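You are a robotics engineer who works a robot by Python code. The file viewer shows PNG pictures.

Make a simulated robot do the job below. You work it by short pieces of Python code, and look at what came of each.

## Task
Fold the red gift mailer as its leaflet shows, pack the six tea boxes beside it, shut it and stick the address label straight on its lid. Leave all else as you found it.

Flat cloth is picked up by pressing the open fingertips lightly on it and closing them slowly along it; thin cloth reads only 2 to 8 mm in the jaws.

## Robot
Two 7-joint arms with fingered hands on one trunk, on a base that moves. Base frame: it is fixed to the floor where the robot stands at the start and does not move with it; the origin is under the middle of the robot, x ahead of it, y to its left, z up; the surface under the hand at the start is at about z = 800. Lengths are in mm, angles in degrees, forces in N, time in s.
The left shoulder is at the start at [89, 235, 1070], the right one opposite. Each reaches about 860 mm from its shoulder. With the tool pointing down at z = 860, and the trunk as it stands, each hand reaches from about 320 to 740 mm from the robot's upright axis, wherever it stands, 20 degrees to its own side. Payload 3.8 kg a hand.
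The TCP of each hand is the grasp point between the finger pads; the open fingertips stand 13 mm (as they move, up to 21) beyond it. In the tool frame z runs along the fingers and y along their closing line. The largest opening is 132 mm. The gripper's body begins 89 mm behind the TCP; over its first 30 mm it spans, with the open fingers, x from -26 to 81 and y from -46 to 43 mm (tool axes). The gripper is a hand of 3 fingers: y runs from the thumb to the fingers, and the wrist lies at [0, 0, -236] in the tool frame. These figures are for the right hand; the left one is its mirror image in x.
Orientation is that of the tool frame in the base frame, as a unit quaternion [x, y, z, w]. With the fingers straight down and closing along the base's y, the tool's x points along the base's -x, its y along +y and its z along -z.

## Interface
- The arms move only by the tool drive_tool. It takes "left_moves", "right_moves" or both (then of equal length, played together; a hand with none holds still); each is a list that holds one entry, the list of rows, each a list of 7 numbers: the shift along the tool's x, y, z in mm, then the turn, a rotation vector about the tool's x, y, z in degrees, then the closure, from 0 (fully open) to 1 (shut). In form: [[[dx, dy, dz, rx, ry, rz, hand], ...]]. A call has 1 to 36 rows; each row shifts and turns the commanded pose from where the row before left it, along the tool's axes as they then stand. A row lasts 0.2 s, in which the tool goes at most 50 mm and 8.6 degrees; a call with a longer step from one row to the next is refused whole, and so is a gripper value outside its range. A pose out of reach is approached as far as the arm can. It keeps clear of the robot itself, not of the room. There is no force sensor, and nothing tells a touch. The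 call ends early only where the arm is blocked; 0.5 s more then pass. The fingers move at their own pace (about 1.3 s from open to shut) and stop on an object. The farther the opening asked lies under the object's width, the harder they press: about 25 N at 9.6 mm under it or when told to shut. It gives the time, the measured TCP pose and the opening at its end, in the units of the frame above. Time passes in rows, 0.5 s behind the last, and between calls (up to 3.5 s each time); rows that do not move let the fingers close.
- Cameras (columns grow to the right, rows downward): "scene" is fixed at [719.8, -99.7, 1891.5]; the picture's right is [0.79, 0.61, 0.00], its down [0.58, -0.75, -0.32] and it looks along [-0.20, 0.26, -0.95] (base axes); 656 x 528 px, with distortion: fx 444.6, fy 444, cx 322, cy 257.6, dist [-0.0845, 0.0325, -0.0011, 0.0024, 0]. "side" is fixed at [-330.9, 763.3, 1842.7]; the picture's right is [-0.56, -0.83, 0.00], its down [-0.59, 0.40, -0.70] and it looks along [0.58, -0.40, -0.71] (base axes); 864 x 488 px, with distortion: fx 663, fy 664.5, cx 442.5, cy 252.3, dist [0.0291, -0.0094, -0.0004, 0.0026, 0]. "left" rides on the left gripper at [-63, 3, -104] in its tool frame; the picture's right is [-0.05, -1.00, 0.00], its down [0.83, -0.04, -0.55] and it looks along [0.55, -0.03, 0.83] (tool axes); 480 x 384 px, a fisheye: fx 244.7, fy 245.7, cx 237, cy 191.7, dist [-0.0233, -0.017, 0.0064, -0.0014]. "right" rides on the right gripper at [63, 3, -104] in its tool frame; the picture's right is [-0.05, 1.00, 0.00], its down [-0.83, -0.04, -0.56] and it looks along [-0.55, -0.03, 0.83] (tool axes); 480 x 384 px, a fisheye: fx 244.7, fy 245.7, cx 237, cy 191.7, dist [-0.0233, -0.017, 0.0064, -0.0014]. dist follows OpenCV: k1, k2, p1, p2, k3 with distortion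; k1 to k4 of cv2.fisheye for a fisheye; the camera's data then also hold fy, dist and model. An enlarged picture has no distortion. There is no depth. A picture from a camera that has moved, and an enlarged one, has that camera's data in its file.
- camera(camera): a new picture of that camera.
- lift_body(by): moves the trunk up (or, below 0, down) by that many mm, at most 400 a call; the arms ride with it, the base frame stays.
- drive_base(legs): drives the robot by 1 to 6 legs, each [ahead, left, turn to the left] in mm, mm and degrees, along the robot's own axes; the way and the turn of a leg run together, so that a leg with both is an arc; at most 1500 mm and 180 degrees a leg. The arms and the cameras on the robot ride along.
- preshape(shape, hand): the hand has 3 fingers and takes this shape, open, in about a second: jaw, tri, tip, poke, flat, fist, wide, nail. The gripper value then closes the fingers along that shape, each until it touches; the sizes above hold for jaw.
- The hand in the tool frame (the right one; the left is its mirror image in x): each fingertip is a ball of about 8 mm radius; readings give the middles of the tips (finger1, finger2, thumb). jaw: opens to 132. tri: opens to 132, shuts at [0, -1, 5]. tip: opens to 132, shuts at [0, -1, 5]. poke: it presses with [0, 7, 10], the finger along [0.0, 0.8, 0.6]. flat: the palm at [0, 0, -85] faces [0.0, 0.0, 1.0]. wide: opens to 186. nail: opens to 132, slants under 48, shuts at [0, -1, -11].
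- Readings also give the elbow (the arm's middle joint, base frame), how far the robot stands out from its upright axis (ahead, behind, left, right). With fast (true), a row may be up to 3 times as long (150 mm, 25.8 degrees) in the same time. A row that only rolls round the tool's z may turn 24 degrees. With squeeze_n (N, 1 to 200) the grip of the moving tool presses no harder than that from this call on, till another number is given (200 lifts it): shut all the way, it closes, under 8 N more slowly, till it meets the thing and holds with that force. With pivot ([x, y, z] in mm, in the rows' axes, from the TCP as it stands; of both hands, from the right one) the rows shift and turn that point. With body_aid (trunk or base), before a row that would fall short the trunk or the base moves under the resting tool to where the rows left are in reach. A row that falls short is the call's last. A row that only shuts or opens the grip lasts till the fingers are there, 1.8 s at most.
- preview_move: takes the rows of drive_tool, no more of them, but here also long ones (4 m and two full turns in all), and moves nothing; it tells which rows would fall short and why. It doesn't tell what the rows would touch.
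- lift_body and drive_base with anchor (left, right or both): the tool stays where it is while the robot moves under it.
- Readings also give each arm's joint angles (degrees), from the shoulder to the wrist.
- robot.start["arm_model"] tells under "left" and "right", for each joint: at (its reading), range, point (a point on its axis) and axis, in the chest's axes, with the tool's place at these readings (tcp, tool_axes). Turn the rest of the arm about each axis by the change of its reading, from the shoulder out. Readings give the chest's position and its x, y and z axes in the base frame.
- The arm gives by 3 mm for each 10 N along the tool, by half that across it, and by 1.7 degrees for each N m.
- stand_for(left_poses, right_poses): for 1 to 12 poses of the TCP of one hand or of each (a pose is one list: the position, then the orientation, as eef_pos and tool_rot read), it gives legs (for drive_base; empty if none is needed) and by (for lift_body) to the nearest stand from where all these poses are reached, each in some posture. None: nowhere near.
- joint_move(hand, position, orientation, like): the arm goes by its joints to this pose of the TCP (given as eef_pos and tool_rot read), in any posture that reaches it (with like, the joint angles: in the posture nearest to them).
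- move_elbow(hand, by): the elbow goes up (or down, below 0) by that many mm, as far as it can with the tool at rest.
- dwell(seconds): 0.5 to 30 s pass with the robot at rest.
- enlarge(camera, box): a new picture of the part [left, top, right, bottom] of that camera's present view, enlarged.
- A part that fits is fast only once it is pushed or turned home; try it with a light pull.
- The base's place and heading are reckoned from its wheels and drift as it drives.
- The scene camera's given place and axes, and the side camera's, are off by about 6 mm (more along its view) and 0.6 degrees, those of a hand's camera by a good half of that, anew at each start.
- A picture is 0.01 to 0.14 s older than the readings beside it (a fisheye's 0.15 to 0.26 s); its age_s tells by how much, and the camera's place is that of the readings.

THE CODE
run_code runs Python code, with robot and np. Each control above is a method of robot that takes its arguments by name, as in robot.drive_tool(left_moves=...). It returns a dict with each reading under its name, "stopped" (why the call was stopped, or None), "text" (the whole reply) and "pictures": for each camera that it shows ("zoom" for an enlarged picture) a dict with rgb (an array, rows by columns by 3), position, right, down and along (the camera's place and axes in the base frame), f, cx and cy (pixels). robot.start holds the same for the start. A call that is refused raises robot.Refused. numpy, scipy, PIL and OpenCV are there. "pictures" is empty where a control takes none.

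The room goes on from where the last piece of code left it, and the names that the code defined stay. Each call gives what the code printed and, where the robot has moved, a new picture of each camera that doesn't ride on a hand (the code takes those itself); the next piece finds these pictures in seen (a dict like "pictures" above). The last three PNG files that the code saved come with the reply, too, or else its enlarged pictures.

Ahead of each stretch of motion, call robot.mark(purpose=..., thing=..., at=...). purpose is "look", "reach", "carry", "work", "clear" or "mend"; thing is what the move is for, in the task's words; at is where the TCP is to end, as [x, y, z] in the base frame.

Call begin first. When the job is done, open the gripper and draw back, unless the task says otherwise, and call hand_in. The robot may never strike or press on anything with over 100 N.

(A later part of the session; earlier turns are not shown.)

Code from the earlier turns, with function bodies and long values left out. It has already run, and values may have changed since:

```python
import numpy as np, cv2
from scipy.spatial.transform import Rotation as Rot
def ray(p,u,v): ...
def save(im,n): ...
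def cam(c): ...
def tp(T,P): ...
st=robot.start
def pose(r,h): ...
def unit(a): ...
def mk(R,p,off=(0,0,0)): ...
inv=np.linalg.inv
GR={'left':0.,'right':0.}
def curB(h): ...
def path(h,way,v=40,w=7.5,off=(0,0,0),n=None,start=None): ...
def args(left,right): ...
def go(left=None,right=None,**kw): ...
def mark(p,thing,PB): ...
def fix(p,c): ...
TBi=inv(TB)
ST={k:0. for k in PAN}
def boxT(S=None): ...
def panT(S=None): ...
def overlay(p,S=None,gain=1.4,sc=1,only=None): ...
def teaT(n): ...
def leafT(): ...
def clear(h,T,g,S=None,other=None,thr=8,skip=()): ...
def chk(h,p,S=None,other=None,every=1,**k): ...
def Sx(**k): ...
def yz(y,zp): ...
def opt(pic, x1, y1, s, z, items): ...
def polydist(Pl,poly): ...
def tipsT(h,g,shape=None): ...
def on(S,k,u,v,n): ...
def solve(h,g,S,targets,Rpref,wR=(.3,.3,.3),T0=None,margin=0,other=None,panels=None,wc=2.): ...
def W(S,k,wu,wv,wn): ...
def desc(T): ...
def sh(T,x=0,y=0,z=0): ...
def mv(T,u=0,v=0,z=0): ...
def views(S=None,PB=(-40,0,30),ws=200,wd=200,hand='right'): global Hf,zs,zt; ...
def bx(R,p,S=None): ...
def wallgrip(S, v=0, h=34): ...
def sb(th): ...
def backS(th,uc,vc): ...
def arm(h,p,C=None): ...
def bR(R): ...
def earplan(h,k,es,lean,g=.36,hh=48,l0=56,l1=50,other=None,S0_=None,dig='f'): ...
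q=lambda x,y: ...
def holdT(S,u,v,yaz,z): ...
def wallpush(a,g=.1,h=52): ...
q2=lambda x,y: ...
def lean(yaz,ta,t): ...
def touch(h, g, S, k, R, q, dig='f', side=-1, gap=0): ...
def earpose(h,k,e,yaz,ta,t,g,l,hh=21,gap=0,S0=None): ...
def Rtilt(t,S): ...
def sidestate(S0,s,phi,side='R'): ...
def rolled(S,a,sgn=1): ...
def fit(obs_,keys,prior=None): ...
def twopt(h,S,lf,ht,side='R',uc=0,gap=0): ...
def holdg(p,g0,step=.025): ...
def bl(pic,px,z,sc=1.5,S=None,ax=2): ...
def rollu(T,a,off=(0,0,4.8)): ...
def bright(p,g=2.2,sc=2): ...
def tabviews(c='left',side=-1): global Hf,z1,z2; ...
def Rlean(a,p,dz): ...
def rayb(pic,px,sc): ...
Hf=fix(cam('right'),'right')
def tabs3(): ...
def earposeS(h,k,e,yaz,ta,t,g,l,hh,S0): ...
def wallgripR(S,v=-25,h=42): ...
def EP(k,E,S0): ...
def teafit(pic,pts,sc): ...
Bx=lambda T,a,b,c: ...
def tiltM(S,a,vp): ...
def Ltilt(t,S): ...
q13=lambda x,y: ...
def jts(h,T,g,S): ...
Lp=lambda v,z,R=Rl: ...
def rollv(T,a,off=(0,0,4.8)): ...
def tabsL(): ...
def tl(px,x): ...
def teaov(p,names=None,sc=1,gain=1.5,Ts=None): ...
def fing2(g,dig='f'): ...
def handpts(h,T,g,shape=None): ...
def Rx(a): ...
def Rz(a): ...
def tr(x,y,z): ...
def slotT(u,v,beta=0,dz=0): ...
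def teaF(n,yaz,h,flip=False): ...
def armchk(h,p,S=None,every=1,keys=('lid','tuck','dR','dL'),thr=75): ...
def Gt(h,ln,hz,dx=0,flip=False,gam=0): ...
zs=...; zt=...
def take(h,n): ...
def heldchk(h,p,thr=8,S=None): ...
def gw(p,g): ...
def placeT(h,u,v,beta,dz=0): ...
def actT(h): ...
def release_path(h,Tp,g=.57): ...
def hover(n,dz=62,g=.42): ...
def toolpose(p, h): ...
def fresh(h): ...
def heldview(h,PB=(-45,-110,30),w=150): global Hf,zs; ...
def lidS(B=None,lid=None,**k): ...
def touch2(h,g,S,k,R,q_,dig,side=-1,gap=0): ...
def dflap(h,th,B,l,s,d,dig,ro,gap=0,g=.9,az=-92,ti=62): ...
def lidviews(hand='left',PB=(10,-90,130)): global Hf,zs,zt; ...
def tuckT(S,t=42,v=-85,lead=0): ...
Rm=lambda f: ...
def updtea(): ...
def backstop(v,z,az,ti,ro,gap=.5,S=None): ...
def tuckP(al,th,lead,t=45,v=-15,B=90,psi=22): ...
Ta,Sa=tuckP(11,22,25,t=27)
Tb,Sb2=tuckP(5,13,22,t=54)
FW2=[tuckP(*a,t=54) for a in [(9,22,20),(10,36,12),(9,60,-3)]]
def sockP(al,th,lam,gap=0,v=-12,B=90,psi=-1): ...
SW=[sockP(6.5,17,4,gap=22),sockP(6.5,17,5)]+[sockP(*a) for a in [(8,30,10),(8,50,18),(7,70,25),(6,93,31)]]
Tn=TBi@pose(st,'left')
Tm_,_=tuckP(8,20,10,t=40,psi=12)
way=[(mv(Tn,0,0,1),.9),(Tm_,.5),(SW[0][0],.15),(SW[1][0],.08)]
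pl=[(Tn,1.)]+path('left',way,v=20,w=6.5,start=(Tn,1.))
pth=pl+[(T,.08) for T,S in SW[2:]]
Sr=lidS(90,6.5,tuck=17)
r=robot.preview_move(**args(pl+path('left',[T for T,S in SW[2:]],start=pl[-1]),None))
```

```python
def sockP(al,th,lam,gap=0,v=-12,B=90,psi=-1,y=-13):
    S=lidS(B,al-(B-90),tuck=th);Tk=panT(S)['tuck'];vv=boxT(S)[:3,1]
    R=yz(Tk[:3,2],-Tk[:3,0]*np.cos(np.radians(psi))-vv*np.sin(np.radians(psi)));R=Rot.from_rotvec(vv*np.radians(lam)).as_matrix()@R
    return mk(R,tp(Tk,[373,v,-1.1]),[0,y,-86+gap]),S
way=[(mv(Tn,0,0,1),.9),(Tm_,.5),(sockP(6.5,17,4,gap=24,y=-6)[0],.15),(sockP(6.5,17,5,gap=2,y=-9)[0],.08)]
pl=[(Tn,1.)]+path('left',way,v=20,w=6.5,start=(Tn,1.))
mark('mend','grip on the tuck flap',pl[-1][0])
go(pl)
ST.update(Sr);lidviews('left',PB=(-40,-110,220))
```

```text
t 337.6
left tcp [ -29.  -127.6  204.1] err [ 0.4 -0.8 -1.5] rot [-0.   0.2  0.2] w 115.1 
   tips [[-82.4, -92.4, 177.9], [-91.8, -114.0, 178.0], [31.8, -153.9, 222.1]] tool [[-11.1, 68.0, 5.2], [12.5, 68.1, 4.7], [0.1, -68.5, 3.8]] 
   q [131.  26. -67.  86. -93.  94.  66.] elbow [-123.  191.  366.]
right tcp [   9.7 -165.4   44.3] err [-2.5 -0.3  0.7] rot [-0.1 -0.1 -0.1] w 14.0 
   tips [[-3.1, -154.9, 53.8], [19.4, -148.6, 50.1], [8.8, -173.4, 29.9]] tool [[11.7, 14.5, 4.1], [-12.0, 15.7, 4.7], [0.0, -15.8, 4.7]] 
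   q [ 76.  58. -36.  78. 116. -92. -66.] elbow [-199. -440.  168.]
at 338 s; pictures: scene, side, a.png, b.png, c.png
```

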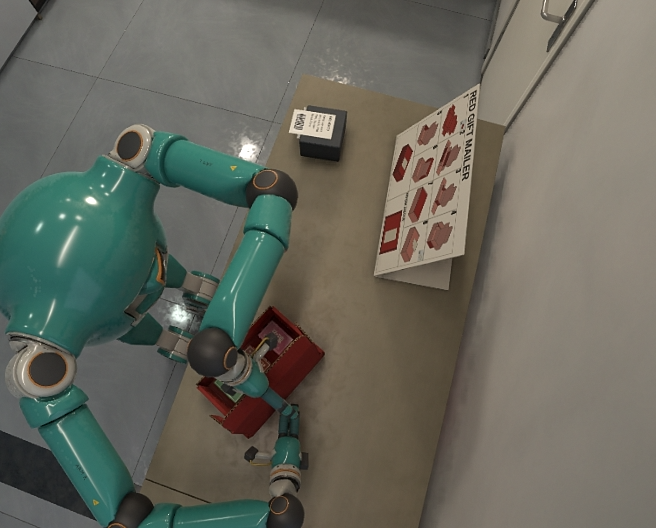

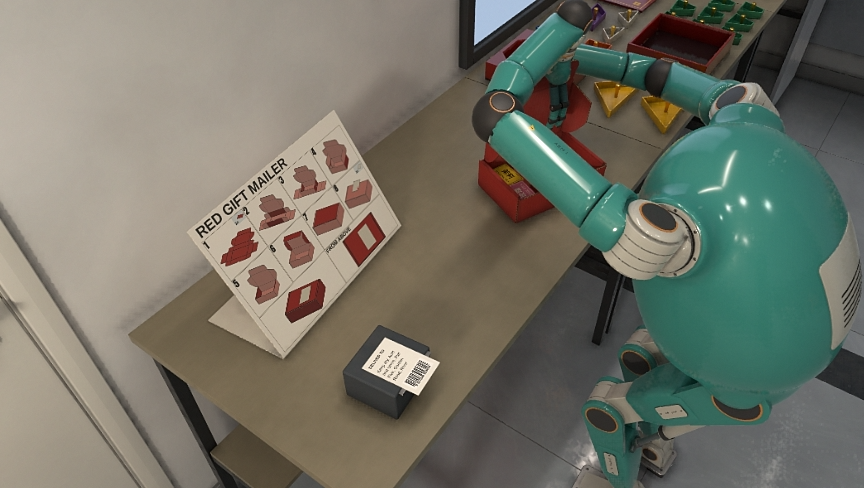

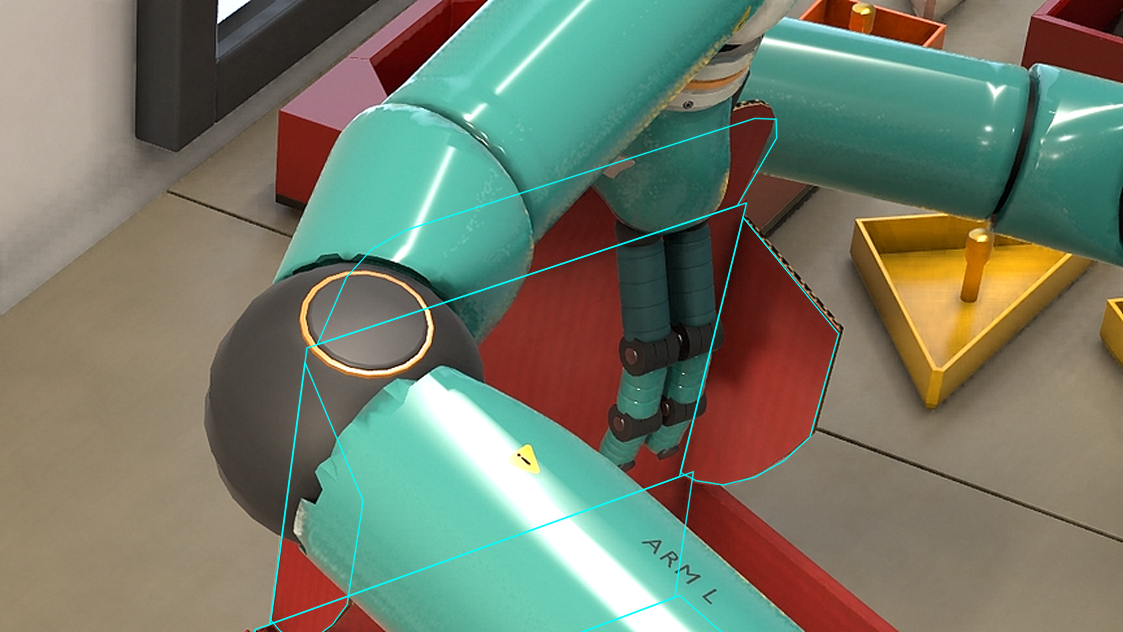

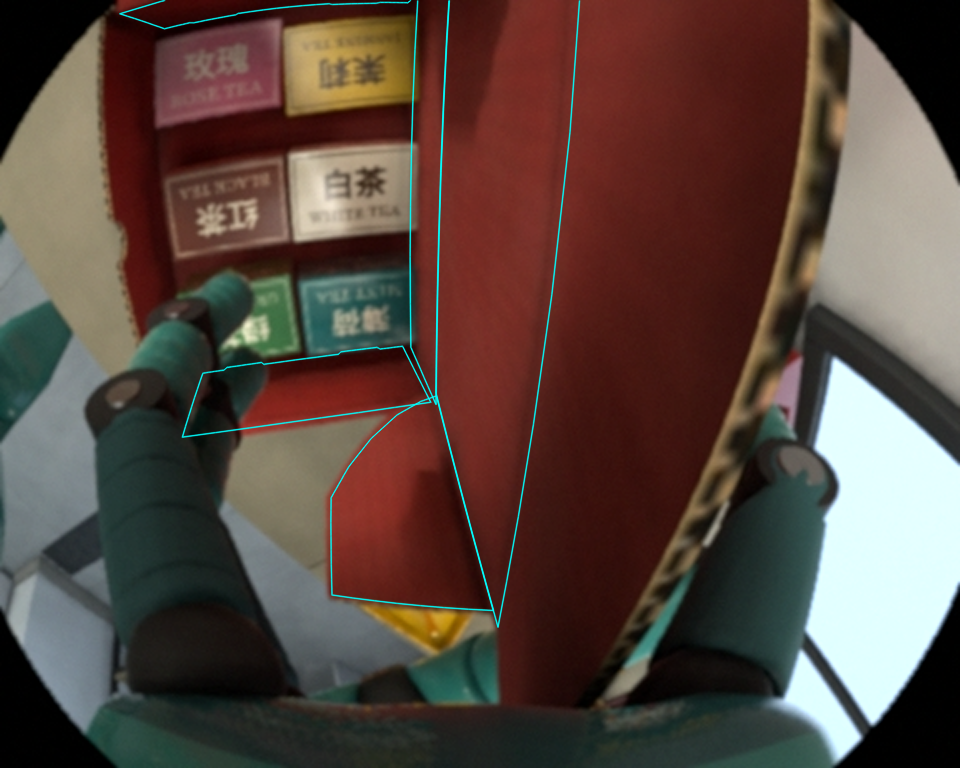

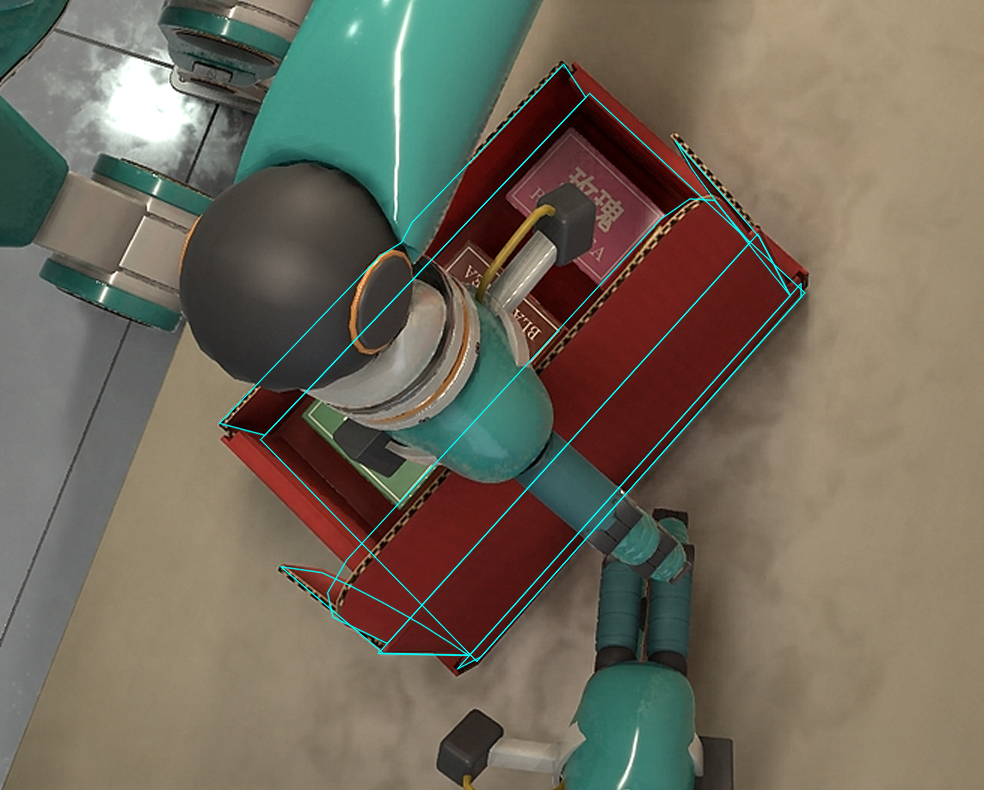

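```python
SW=[sockP(*a) for a in [(8,22,8),(8,36,12),(8,55,19)]]
pl=path('left',[T for T,S in SW],v=7,w=4.5);print(len(pl))
mark('work','tuck flap of the lid',pl[-1][0])
go(pl)
ST.update(SW[-1][1]);lidviews('left',PB=(-40,-110,200))
```

```text
8
t 339.5
left tcp [ -34.1 -125.6  191.2] err [-0.2 -0.9  4.7] rot [-0.3  0.2 -0.2] w 121.2 
   tips [[-71.7, -95.3, 139.4], [-81.8, -118.1, 139.8], [14.9, -146.0, 236.7]] tool [[-12.8, 69.4, 5.1], [12.1, 69.3, 4.5], [-0.8, -69.8, 4.1]] 
   q [ 128.   33.  -72.  113. -120.   87.   87.] elbow [-116.  229.  355.]
right tcp [   9.  -165.3   44.4] err [-3.2 -0.2  0.8] rot [-0.1 -0.1 -0.1] w 14.0 
   tips [[-3.8, -154.8, 53.9], [18.7, -148.4, 50.2], [8.1, -173.2, 30.0]] tool [[11.7, 14.5, 4.1], [-12.0, 15.7, 4.7], [0.0, -15.8, 4.7]] 
   q [ 76.  58. -36.  78. 116. -92. -66.] elbow [-199. -440.  168.]
at 340 s; pictures: scene, side, a.png, b.png, c.png
```

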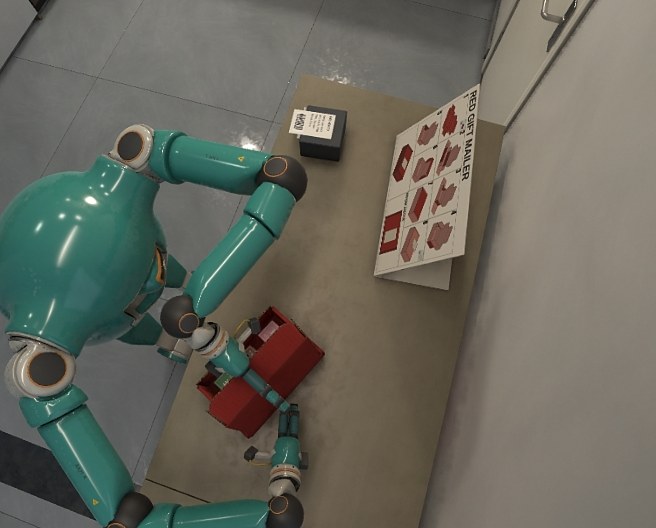

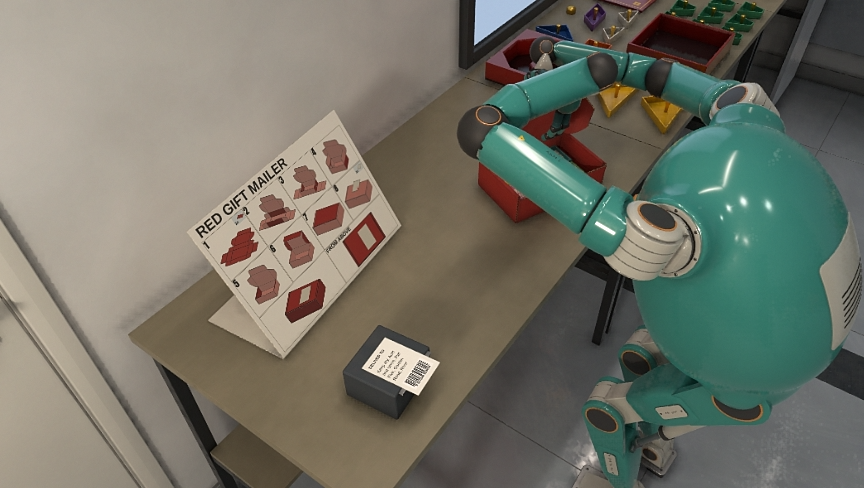

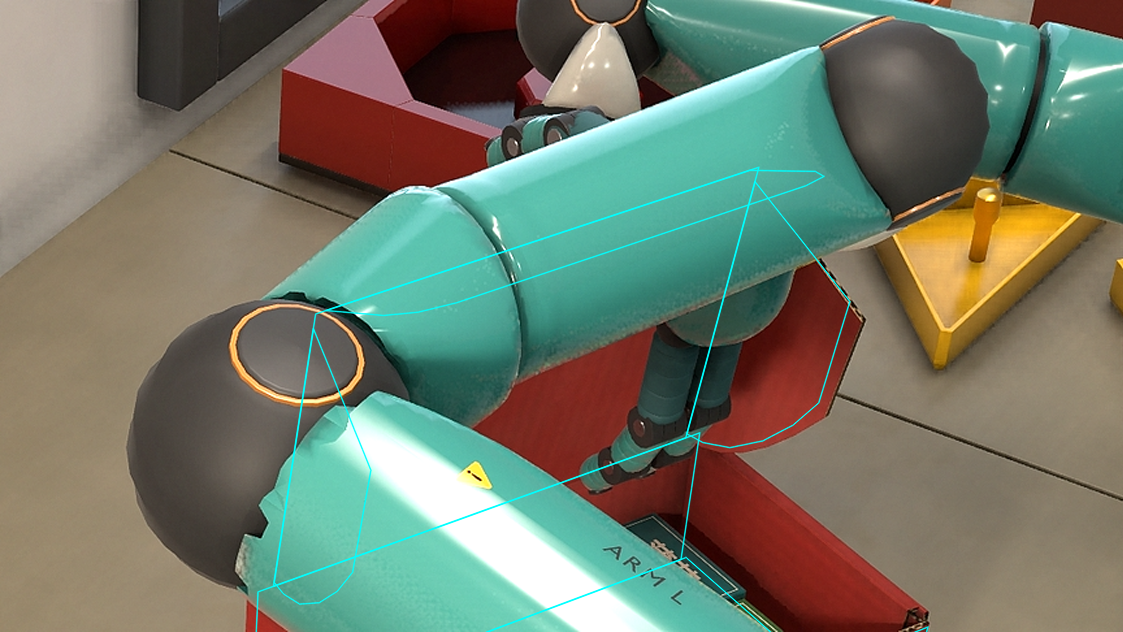

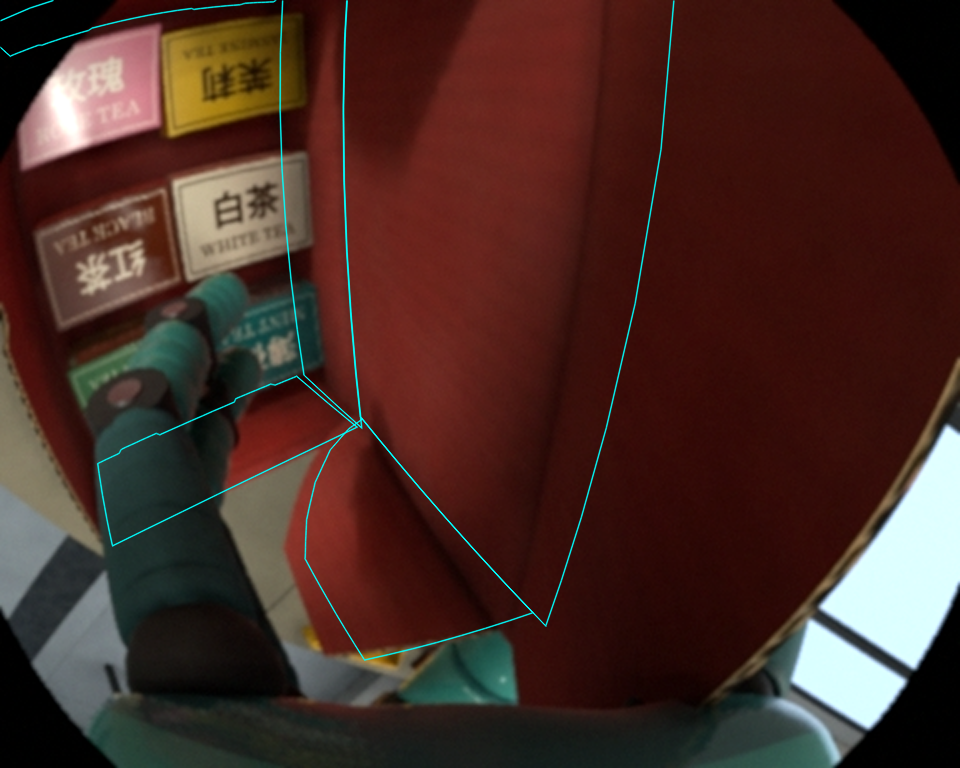

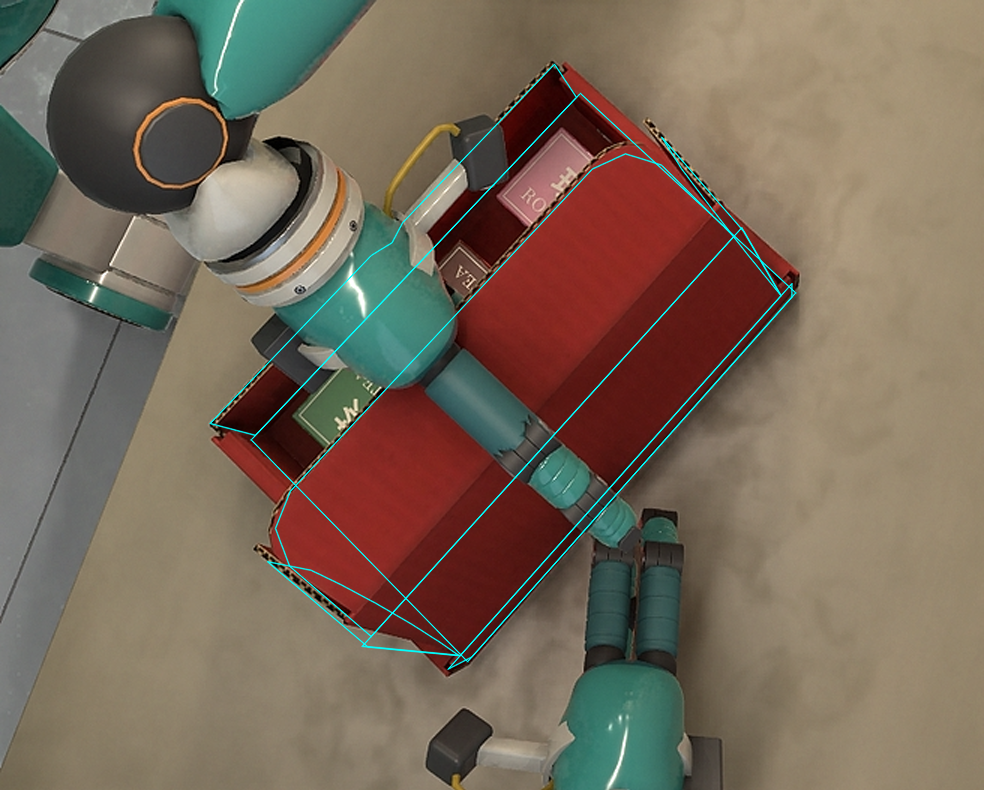

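```python
ob=[(zt,'lid',(306.6,112.2,-1.1),q(716,208)),(zt,'lid',(306.6,-112.2,-1.1),q(347,622)),(zt,'dL',(277,175.5,-1.1),q(647,122)),(zt,'dR',(277,-175.5,-1.1),q(255,547)),(zt,'tuck',(367,100,-1.1),q(627,141)),(zt,'tuck',(367,-100,-1.1),q(271,527)),(zt,'tuck',(373,-86,-1.1),q(289,489)),(zt,'tuck',(373,86,-1.1),q(593,154)),
(zs,'dR',(277,-175.5,-1.1),q13(864,317)),(Hf,'dR',(220,-175.5),q2(284,548)),(Hf,'lid',(306.6,-112.2),q2(513,640))]
fit(ob,['lid','tuck','dL','dR','B'])
Ti=inv(TBi@pose(st,'left'))
print('edge in tool',tp(Ti,on(ST,'tuck',373,-12,-1.1)).round(1),'crease',tp(Ti,on(ST,'tuck',306.6,-12,-1.1)).round(1))
for px in ((950,400),(850,550),(720,690)):
    r_=ray(Hf,*q2(*px));o=Hf['position'];Tt=inv(pose(st,'left'));d=Tt[:3,:3]@r_;o=tp(Tt,o)
    print(px,[(o+d*(z-o[2])/d[2]).round(0) for z in (-92,-88,-84)])
save(overlay(zt,ST,sc=1.5,only=['lid','tuck','dL','dR','B','F','floor']),'c');save(overlay(Hf,ST,sc=2,only=['lid','tuck','dL','dR','B']),'b')
Hr=fix(cam('right'),'right');save(overlay(Hr,ST,sc=2,only=['lid','tuck','B']),'a')
```

```text
{'lid': 13.0, 'tuck': 30.6, 'dL': 82.5, 'dR': 80.4, 'B': 90.0} res [ 2.3  0.3 -2.7  0.9  0.8  1.  -0.2 -0.4 -2.8  3.2 -3.   0.5 -3.9  1.8 -1.7  5.2 -0.7  4.   2.3  2.7  1.7  1.4]
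edge in tool [ -0.4 -20.5 -93.5] crease [  0.4 -20.1 -27.1]
(950, 400) [array([-56., -27., -92.]), array([-53., -35., -88.]), array([-50., -43., -84.])]
(850, 550) [array([-41., -26., -92.]), array([-35., -34., -88.]), array([-29., -42., -84.])]
(720, 690) [array([-14., -27., -92.]), array([ -0., -35., -88.]), array([ 13., -43., -84.])]
at 340 s; pictures: c.png, b.png, a.png
```

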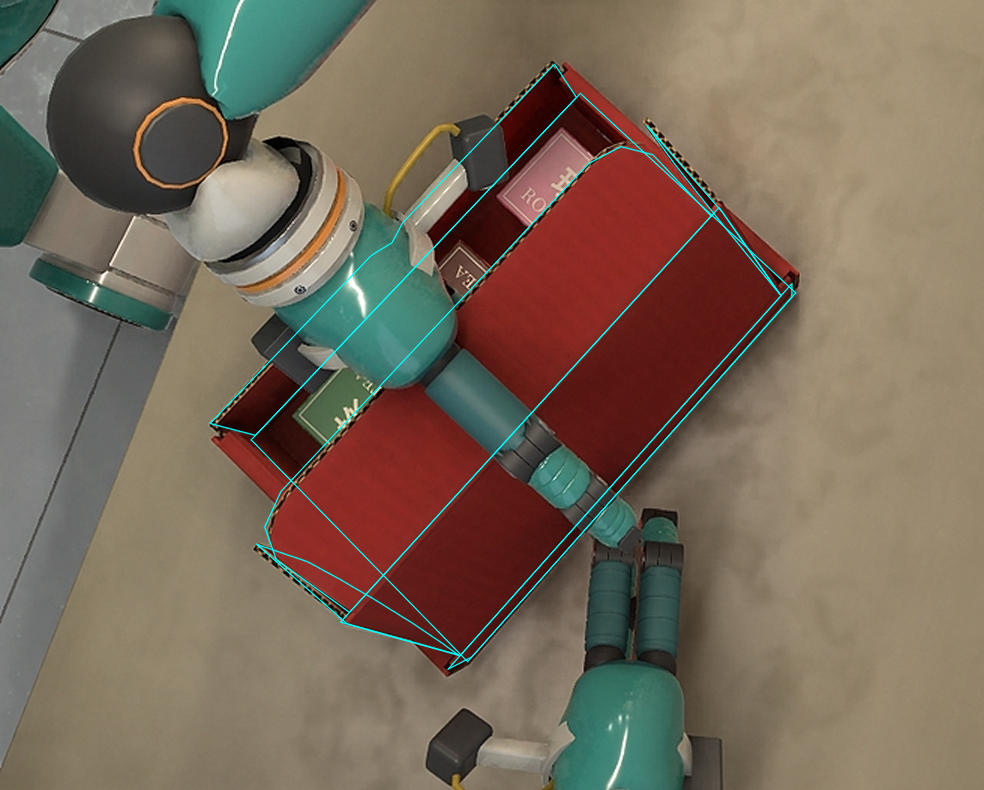

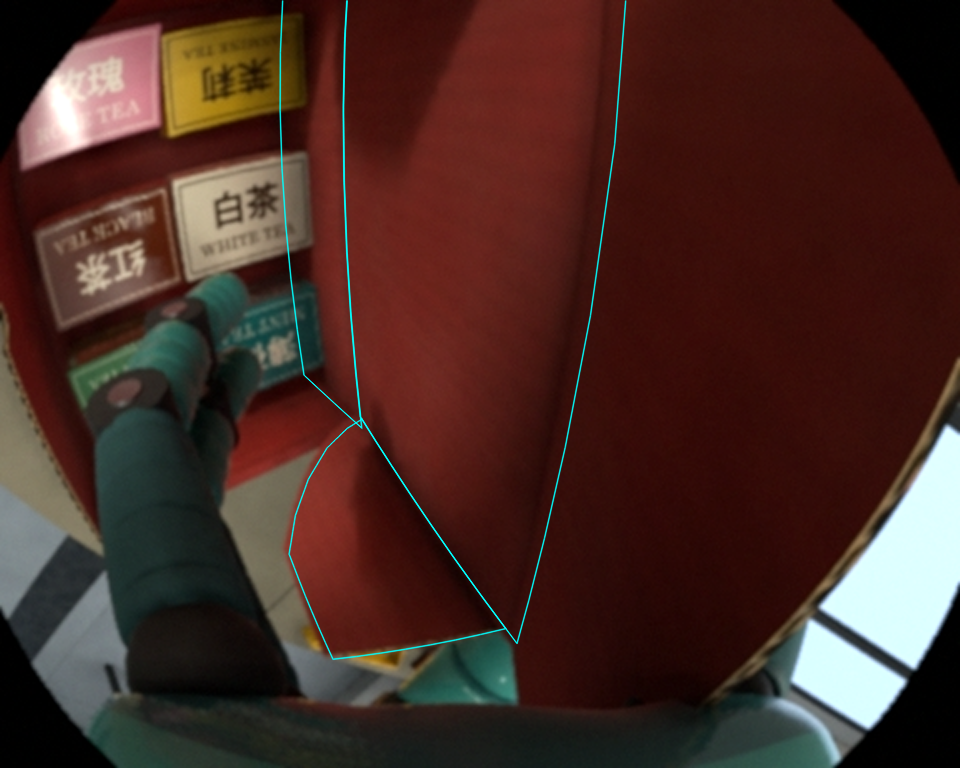

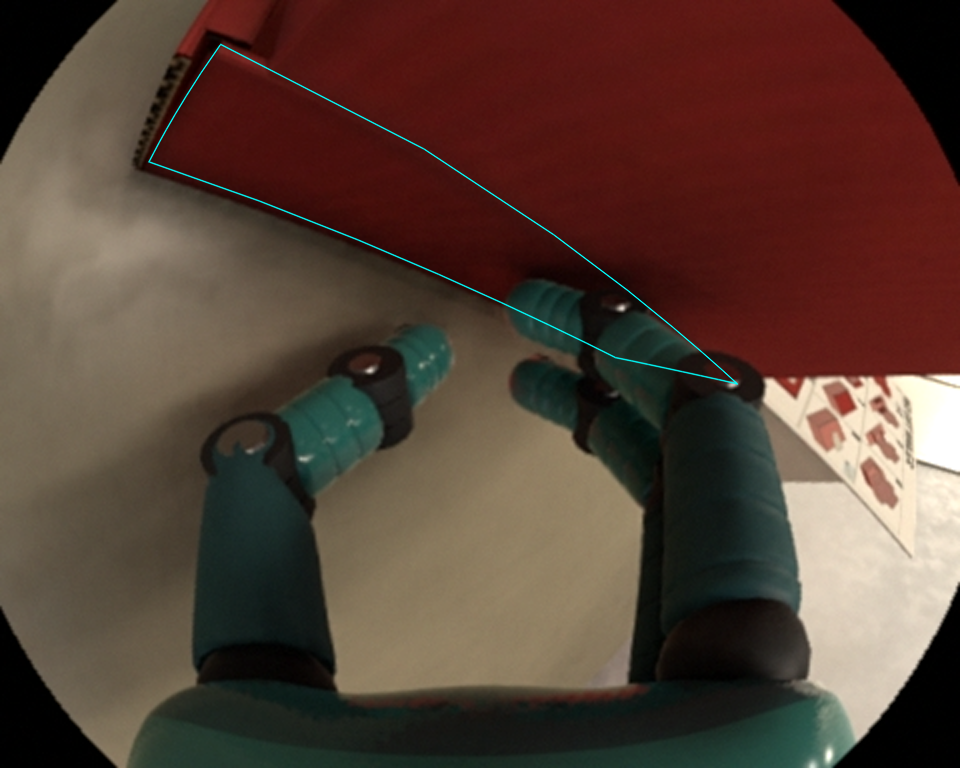

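```python
def sockC(al,th,lam,push=6):
    T,S=sockP(al,th,lam,gap=-8,y=-21.5);E=on(S,'tuck',373,-12,-1.1);H=on(S,'B',152.5,-12,-1.1)
    return mv(T,*(unit(H-E)*push)),S
print((sockC(13,30.6,0)[0]-curB('left'))[:3,3].round(1))
SW=[sockC(*a) for a in [(12,43,7),(11,56,14),(9,73,22),(7,90,29)]]
for a,(T,S) in zip(arm('left',[(T,.08) for T,S in SW]),SW): print(desc(T),a[0],a[1],a[2],{k:v for k,v in clear('left',T,.08,S,thr=12).items() if k[:4]!='tuck' or 'th' in k})
pl=path('left',[T for T,S in SW[:2]],v=6,w=3.5);print(len(pl))
mark('work','tuck flap of the lid',pl[-1][0])
go(pl)
ST.update(SW[1][1]);lidviews('left',PB=(-40,-110,200))
```

```text
[ 1.5 -0.5 -2.3]
tcp [ -32. -125.  179.] tilt 48 toward -22 yaz 156 [ 126.   33.  -75.  116. -126.   87.   90.] [-115.  229.  346.] 0.0 {'tuck:thp': -6.1}
tcp [ -30. -126.  173.] tilt 53 toward -22 yaz 156 [ 125.   32.  -77.  119. -134.   88.   94.] [-113.  229.  338.] 0.0 {'tuck:thp': -8.2}
tcp [ -21. -130.  165.] tilt 60 toward -22 yaz 156 [ 123.   31.  -81.  121. -145.   88.   98.] [-111.  227.  324.] 0.0 {'lid:thm': 4.5, 'lid:thp': 8.6, 'tuck:thm': 3.5, 'tuck:thp': -10.7}
tcp [  -9. -135.  159.] tilt 68 toward -23 yaz 156 [ 121.   30.  -86.  121. -157.   89.  102.] [-109.  223.  308.] 0.0 {'lid:thm': -3.5, 'lid:thp': 1.6, 'tuck:thm': -4.1, 'tuck:thp': -12.2}
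5
t 340.9
left tcp [ -31.  -127.2  176.2] err [-1.2 -0.8  3.3] rot [-0.   0.2 -0.2] w 121.2 
   tips [[-60.6, -100.1, 117.9], [-70.7, -122.9, 118.1], [10.9, -144.7, 229.4]] tool [[-12.8, 69.4, 5.1], [12.1, 69.3, 4.5], [-0.8, -69.8, 4.1]] 
   q [ 126.   33.  -77.  119. -133.   87.   94.] elbow [-111.  232.  342.]
right tcp [   9.4 -165.3   44.6] err [-2.8 -0.2  1. ] rot [-0.1 -0.1 -0.1] w 14.0 
   tips [[-3.4, -154.8, 54.1], [19.1, -148.5, 50.4], [8.5, -173.3, 30.2]] tool [[11.7, 14.5, 4.1], [-12.0, 15.7, 4.7], [0.0, -15.8, 4.7]] 
   q [ 76.  58. -35.  78. 116. -92. -65.] elbow [-198. -442.  169.]
at 341 s; pictures: scene, side, a.png, b.png, c.png
```

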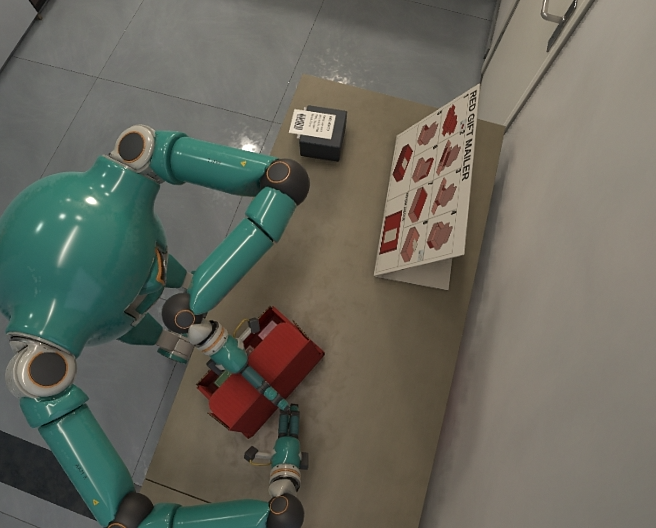

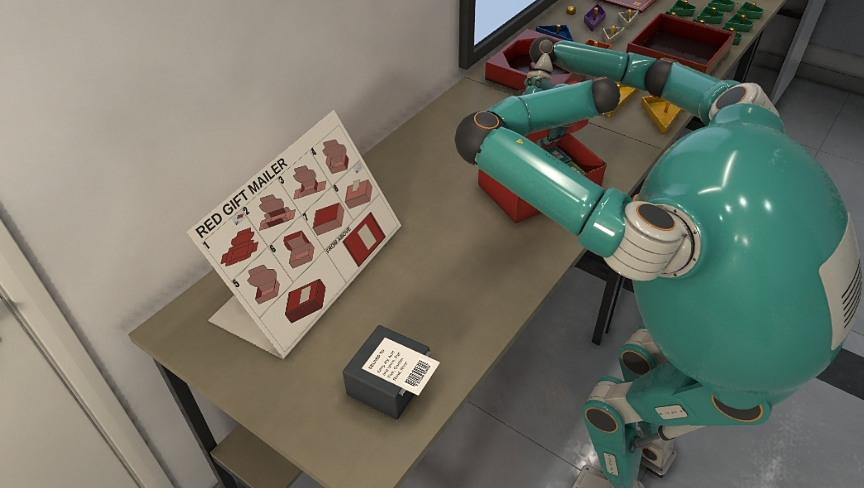

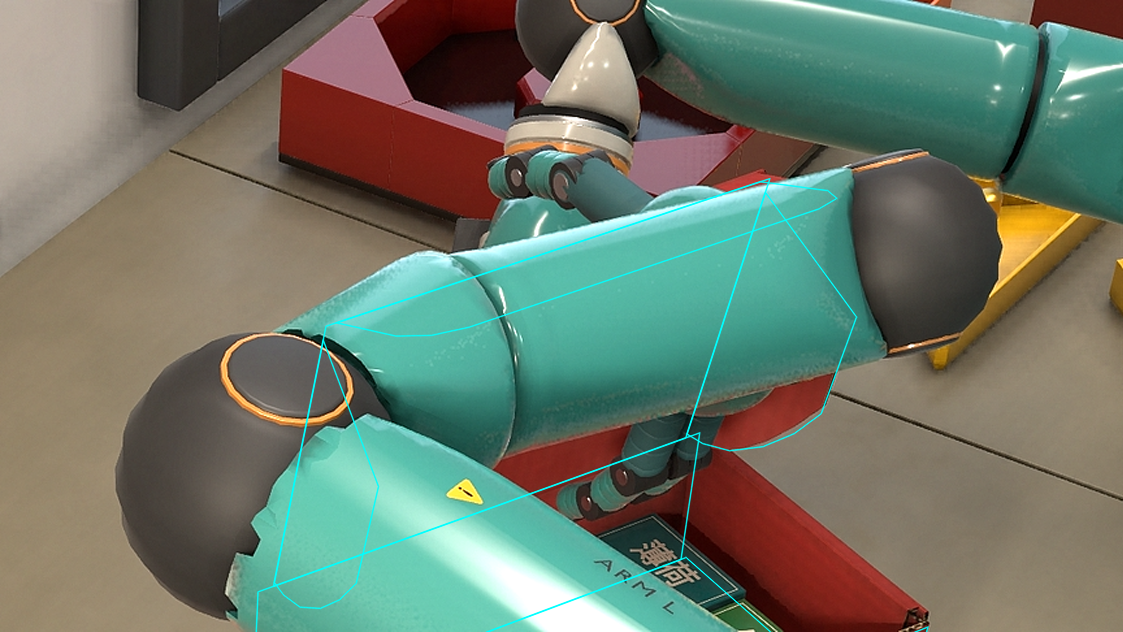

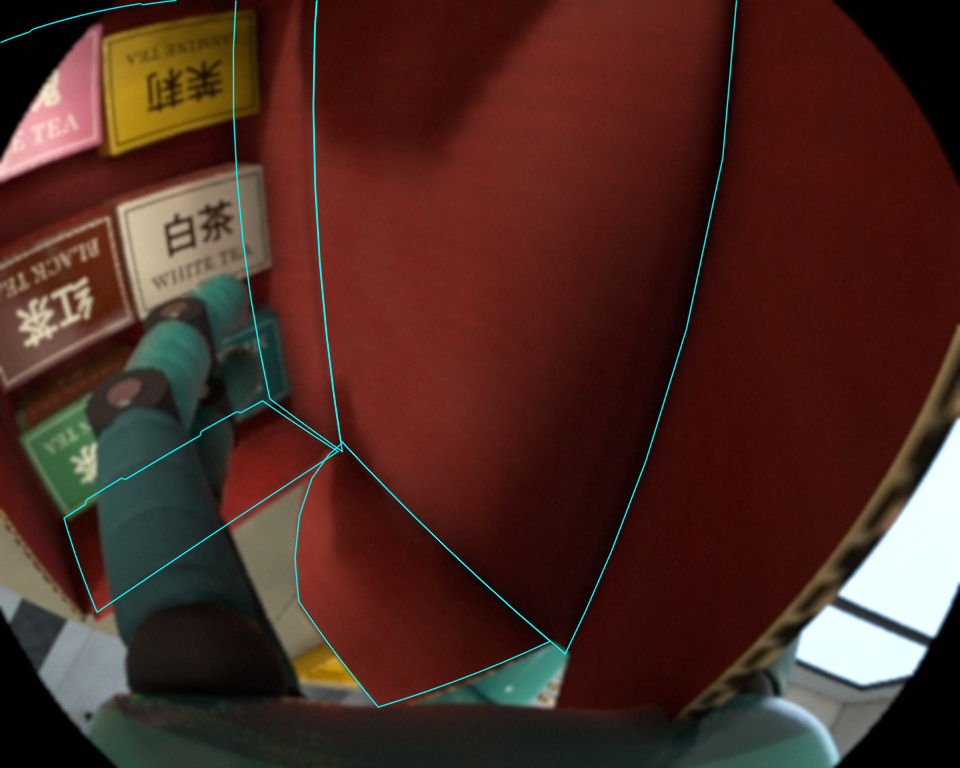

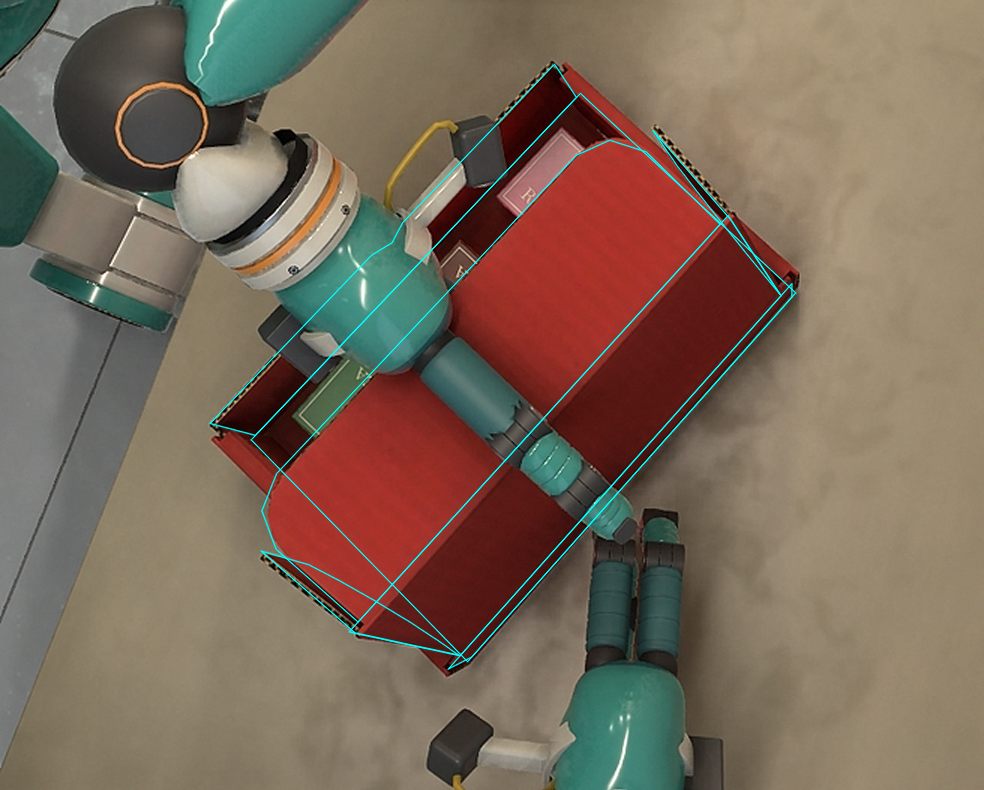

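```python
SW=[sockC(*a,push=5.5) for a in [(8,73,18),(4.5,89,22)]]
for a,(T,S) in zip(arm('left',[(T,.02) for T,S in SW]),SW): print(desc(T),a[0],a[1],a[2],{k:v for k,v in clear('left',T,.02,S,thr=12).items() if k[:4]!='tuck' or 'th' in k})
pl=path('left',[(T,.02) for T,S in SW],v=7,w=4);print(len(pl))
r=robot.preview_move(**args(pl,None));print(r['text'][:60])
if 'every row' in r['text']:
    mark('work','tuck flap of the lid',pl[-1][0])
    go(pl)
    ST.update(SW[1][1]);lidviews('left',PB=(-40,-110,190))
```

```text
tcp [ -16. -132.  171.] tilt 63 toward -22 yaz 156 [ 124.   31.  -83.  121. -148.   88.  100.] [-111.  226.  327.] 0.0 {'lid:thm': 10.6, 'tuck:thm': 9.2, 'tuck:thp': -9.4}
tcp [  -1. -139.  169.] tilt 72 toward -23 yaz 156 [ 122.   30.  -87.  120. -161.   89.  103.] [-109.  221.  312.] 0.0 {'lid:f1tip': 2.3, 'lid:f1d': 7.7, 'lid:f2tip': 1.9, 'lid:f2d': 7.3, 'lid:thm': 6.0, 'lid:thp': 9.3, 'tuck:thm': 4.1, 'tuck:thp': -10.9}
7
every row is in reach
left fingertips at the last pose, as n
t 342.8
left tcp [  -1.8 -138.6  171.3] err [-1.1  0.5  2. ] rot [-0.2  0.7 -0.2] w 128.3 
   tips [[-15.3, -120.7, 100.4], [-24.4, -143.0, 100.8], [23.5, -149.0, 239.3]] tool [[-11.4, 73.3, 4.8], [12.7, 72.9, 5.0], [0.0, -73.2, 3.7]] 
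   q [ 124.   30.  -87.  120. -159.   88.  103.] elbow [-108.  221.  314.]
right tcp [   8.6 -166.1   44.8] err [-3.6 -1.   1.2] rot [-0.1 -0.1 -0.1] w 14.0 
   tips [[-4.2, -155.6, 54.3], [18.3, -149.3, 50.6], [7.7, -174.1, 30.4]] tool [[11.7, 14.5, 4.1], [-12.0, 15.7, 4.7], [0.0, -15.8, 4.7]] 
   q [ 77.  59. -35.  78. 116. -92. -65.] elbow [-199. -442.  168.]
at 343 s; pictures: scene, side, a.png, b.png, c.png
```

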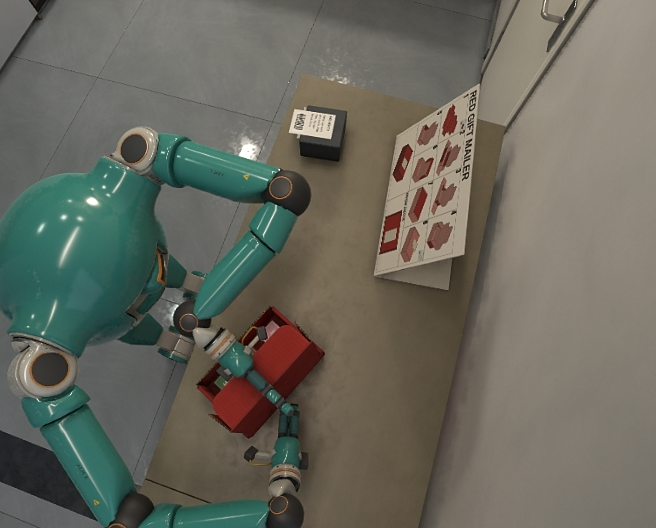

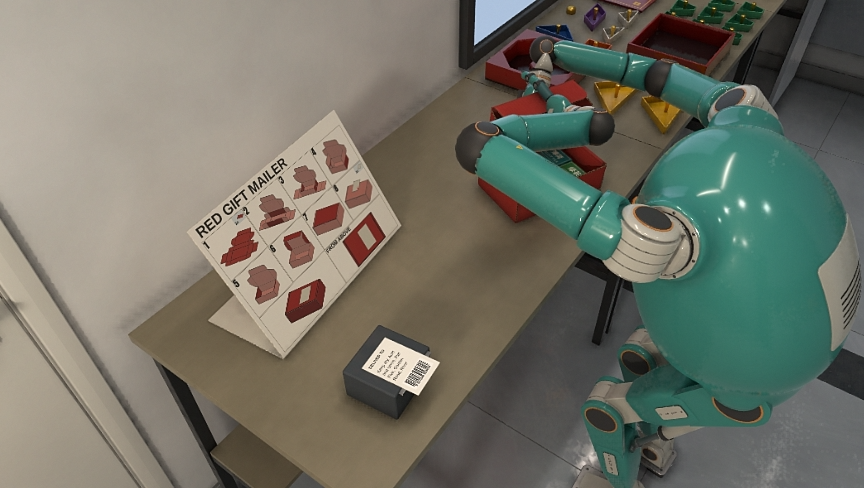

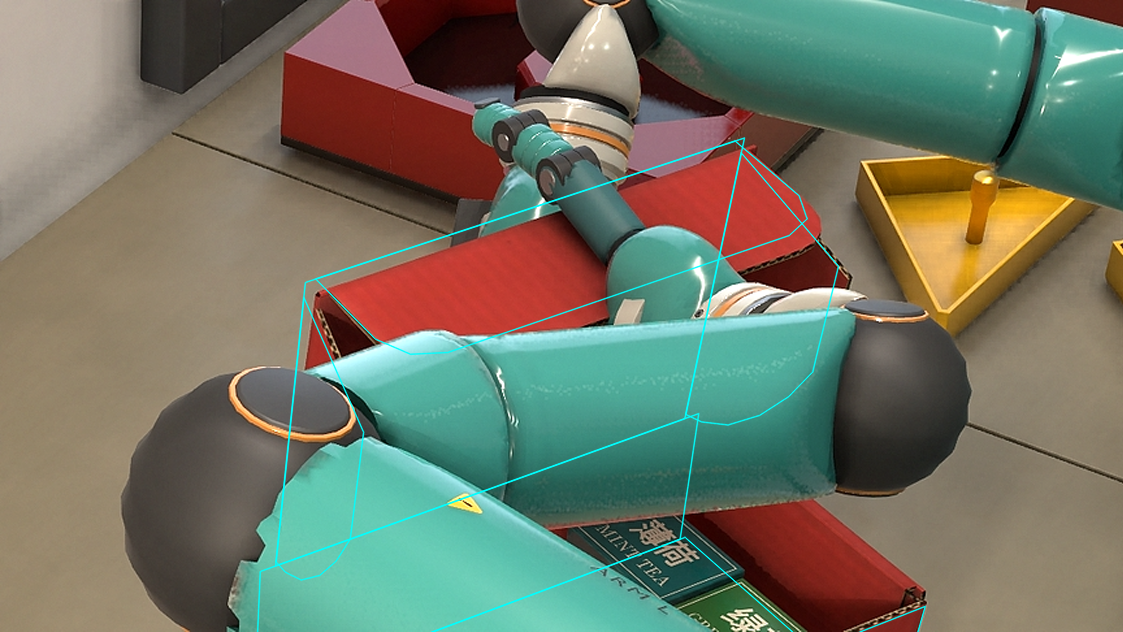

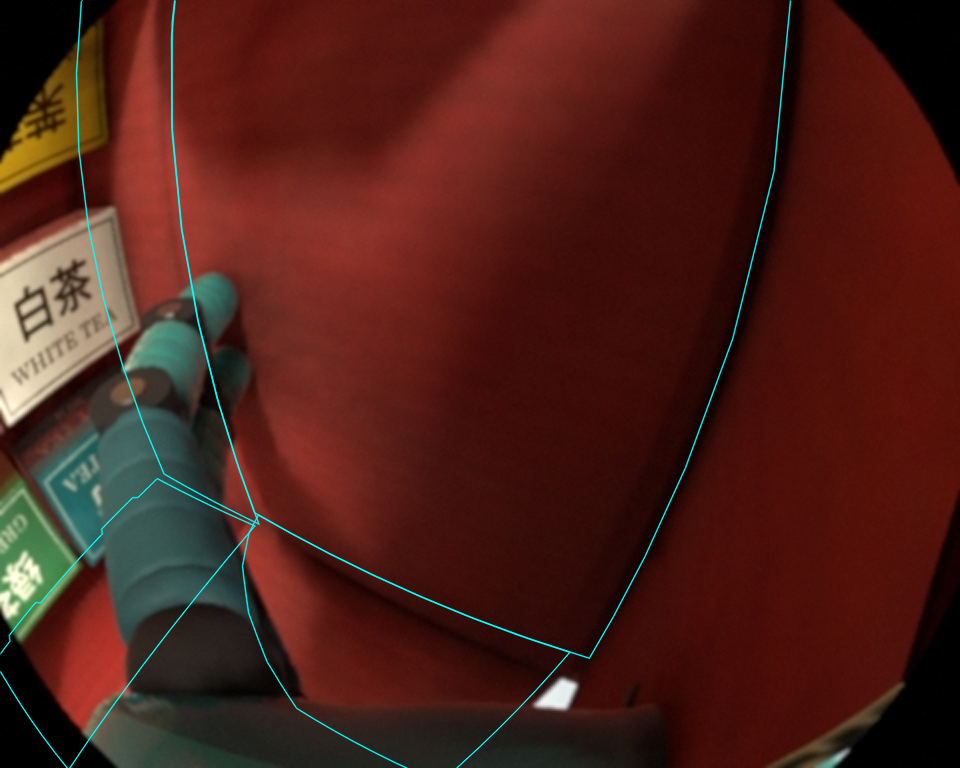

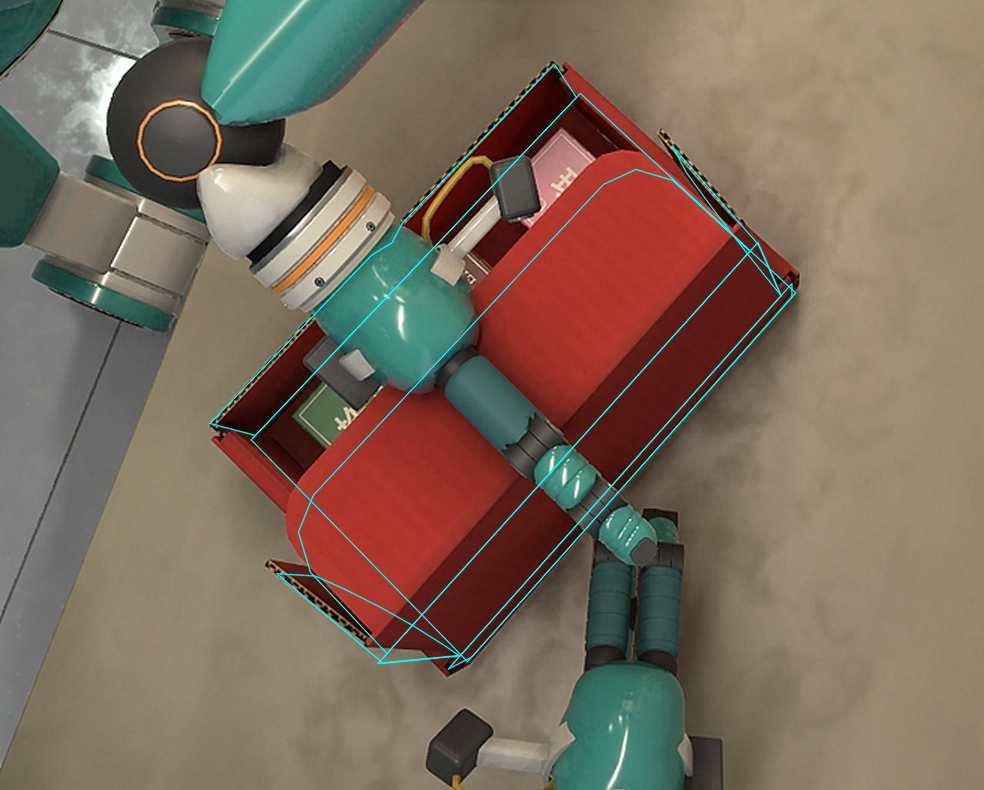

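```python
lidviews('left',on(ST,'lid',250,0,0))
print(desc(curB('left')),desc(curB('right')),GR)
print(st['left_joint angles'],st['right_joint angles'])
```

```text
tcp [  -1. -139.  169.] tilt 72 toward -23 yaz 156 tcp [  12. -165.   44.] tilt 47 toward 112 yaz 92 {'left': 0.02, 'right': 0.9}
[124.0, 30.5, -86.6, 120.1, -158.6, 88.4, 103.3] [77.0, 58.8, -35.1, 78.3, 116.1, -92.0, -64.8]
at 343 s; pictures: a.png, b.png, c.png
```

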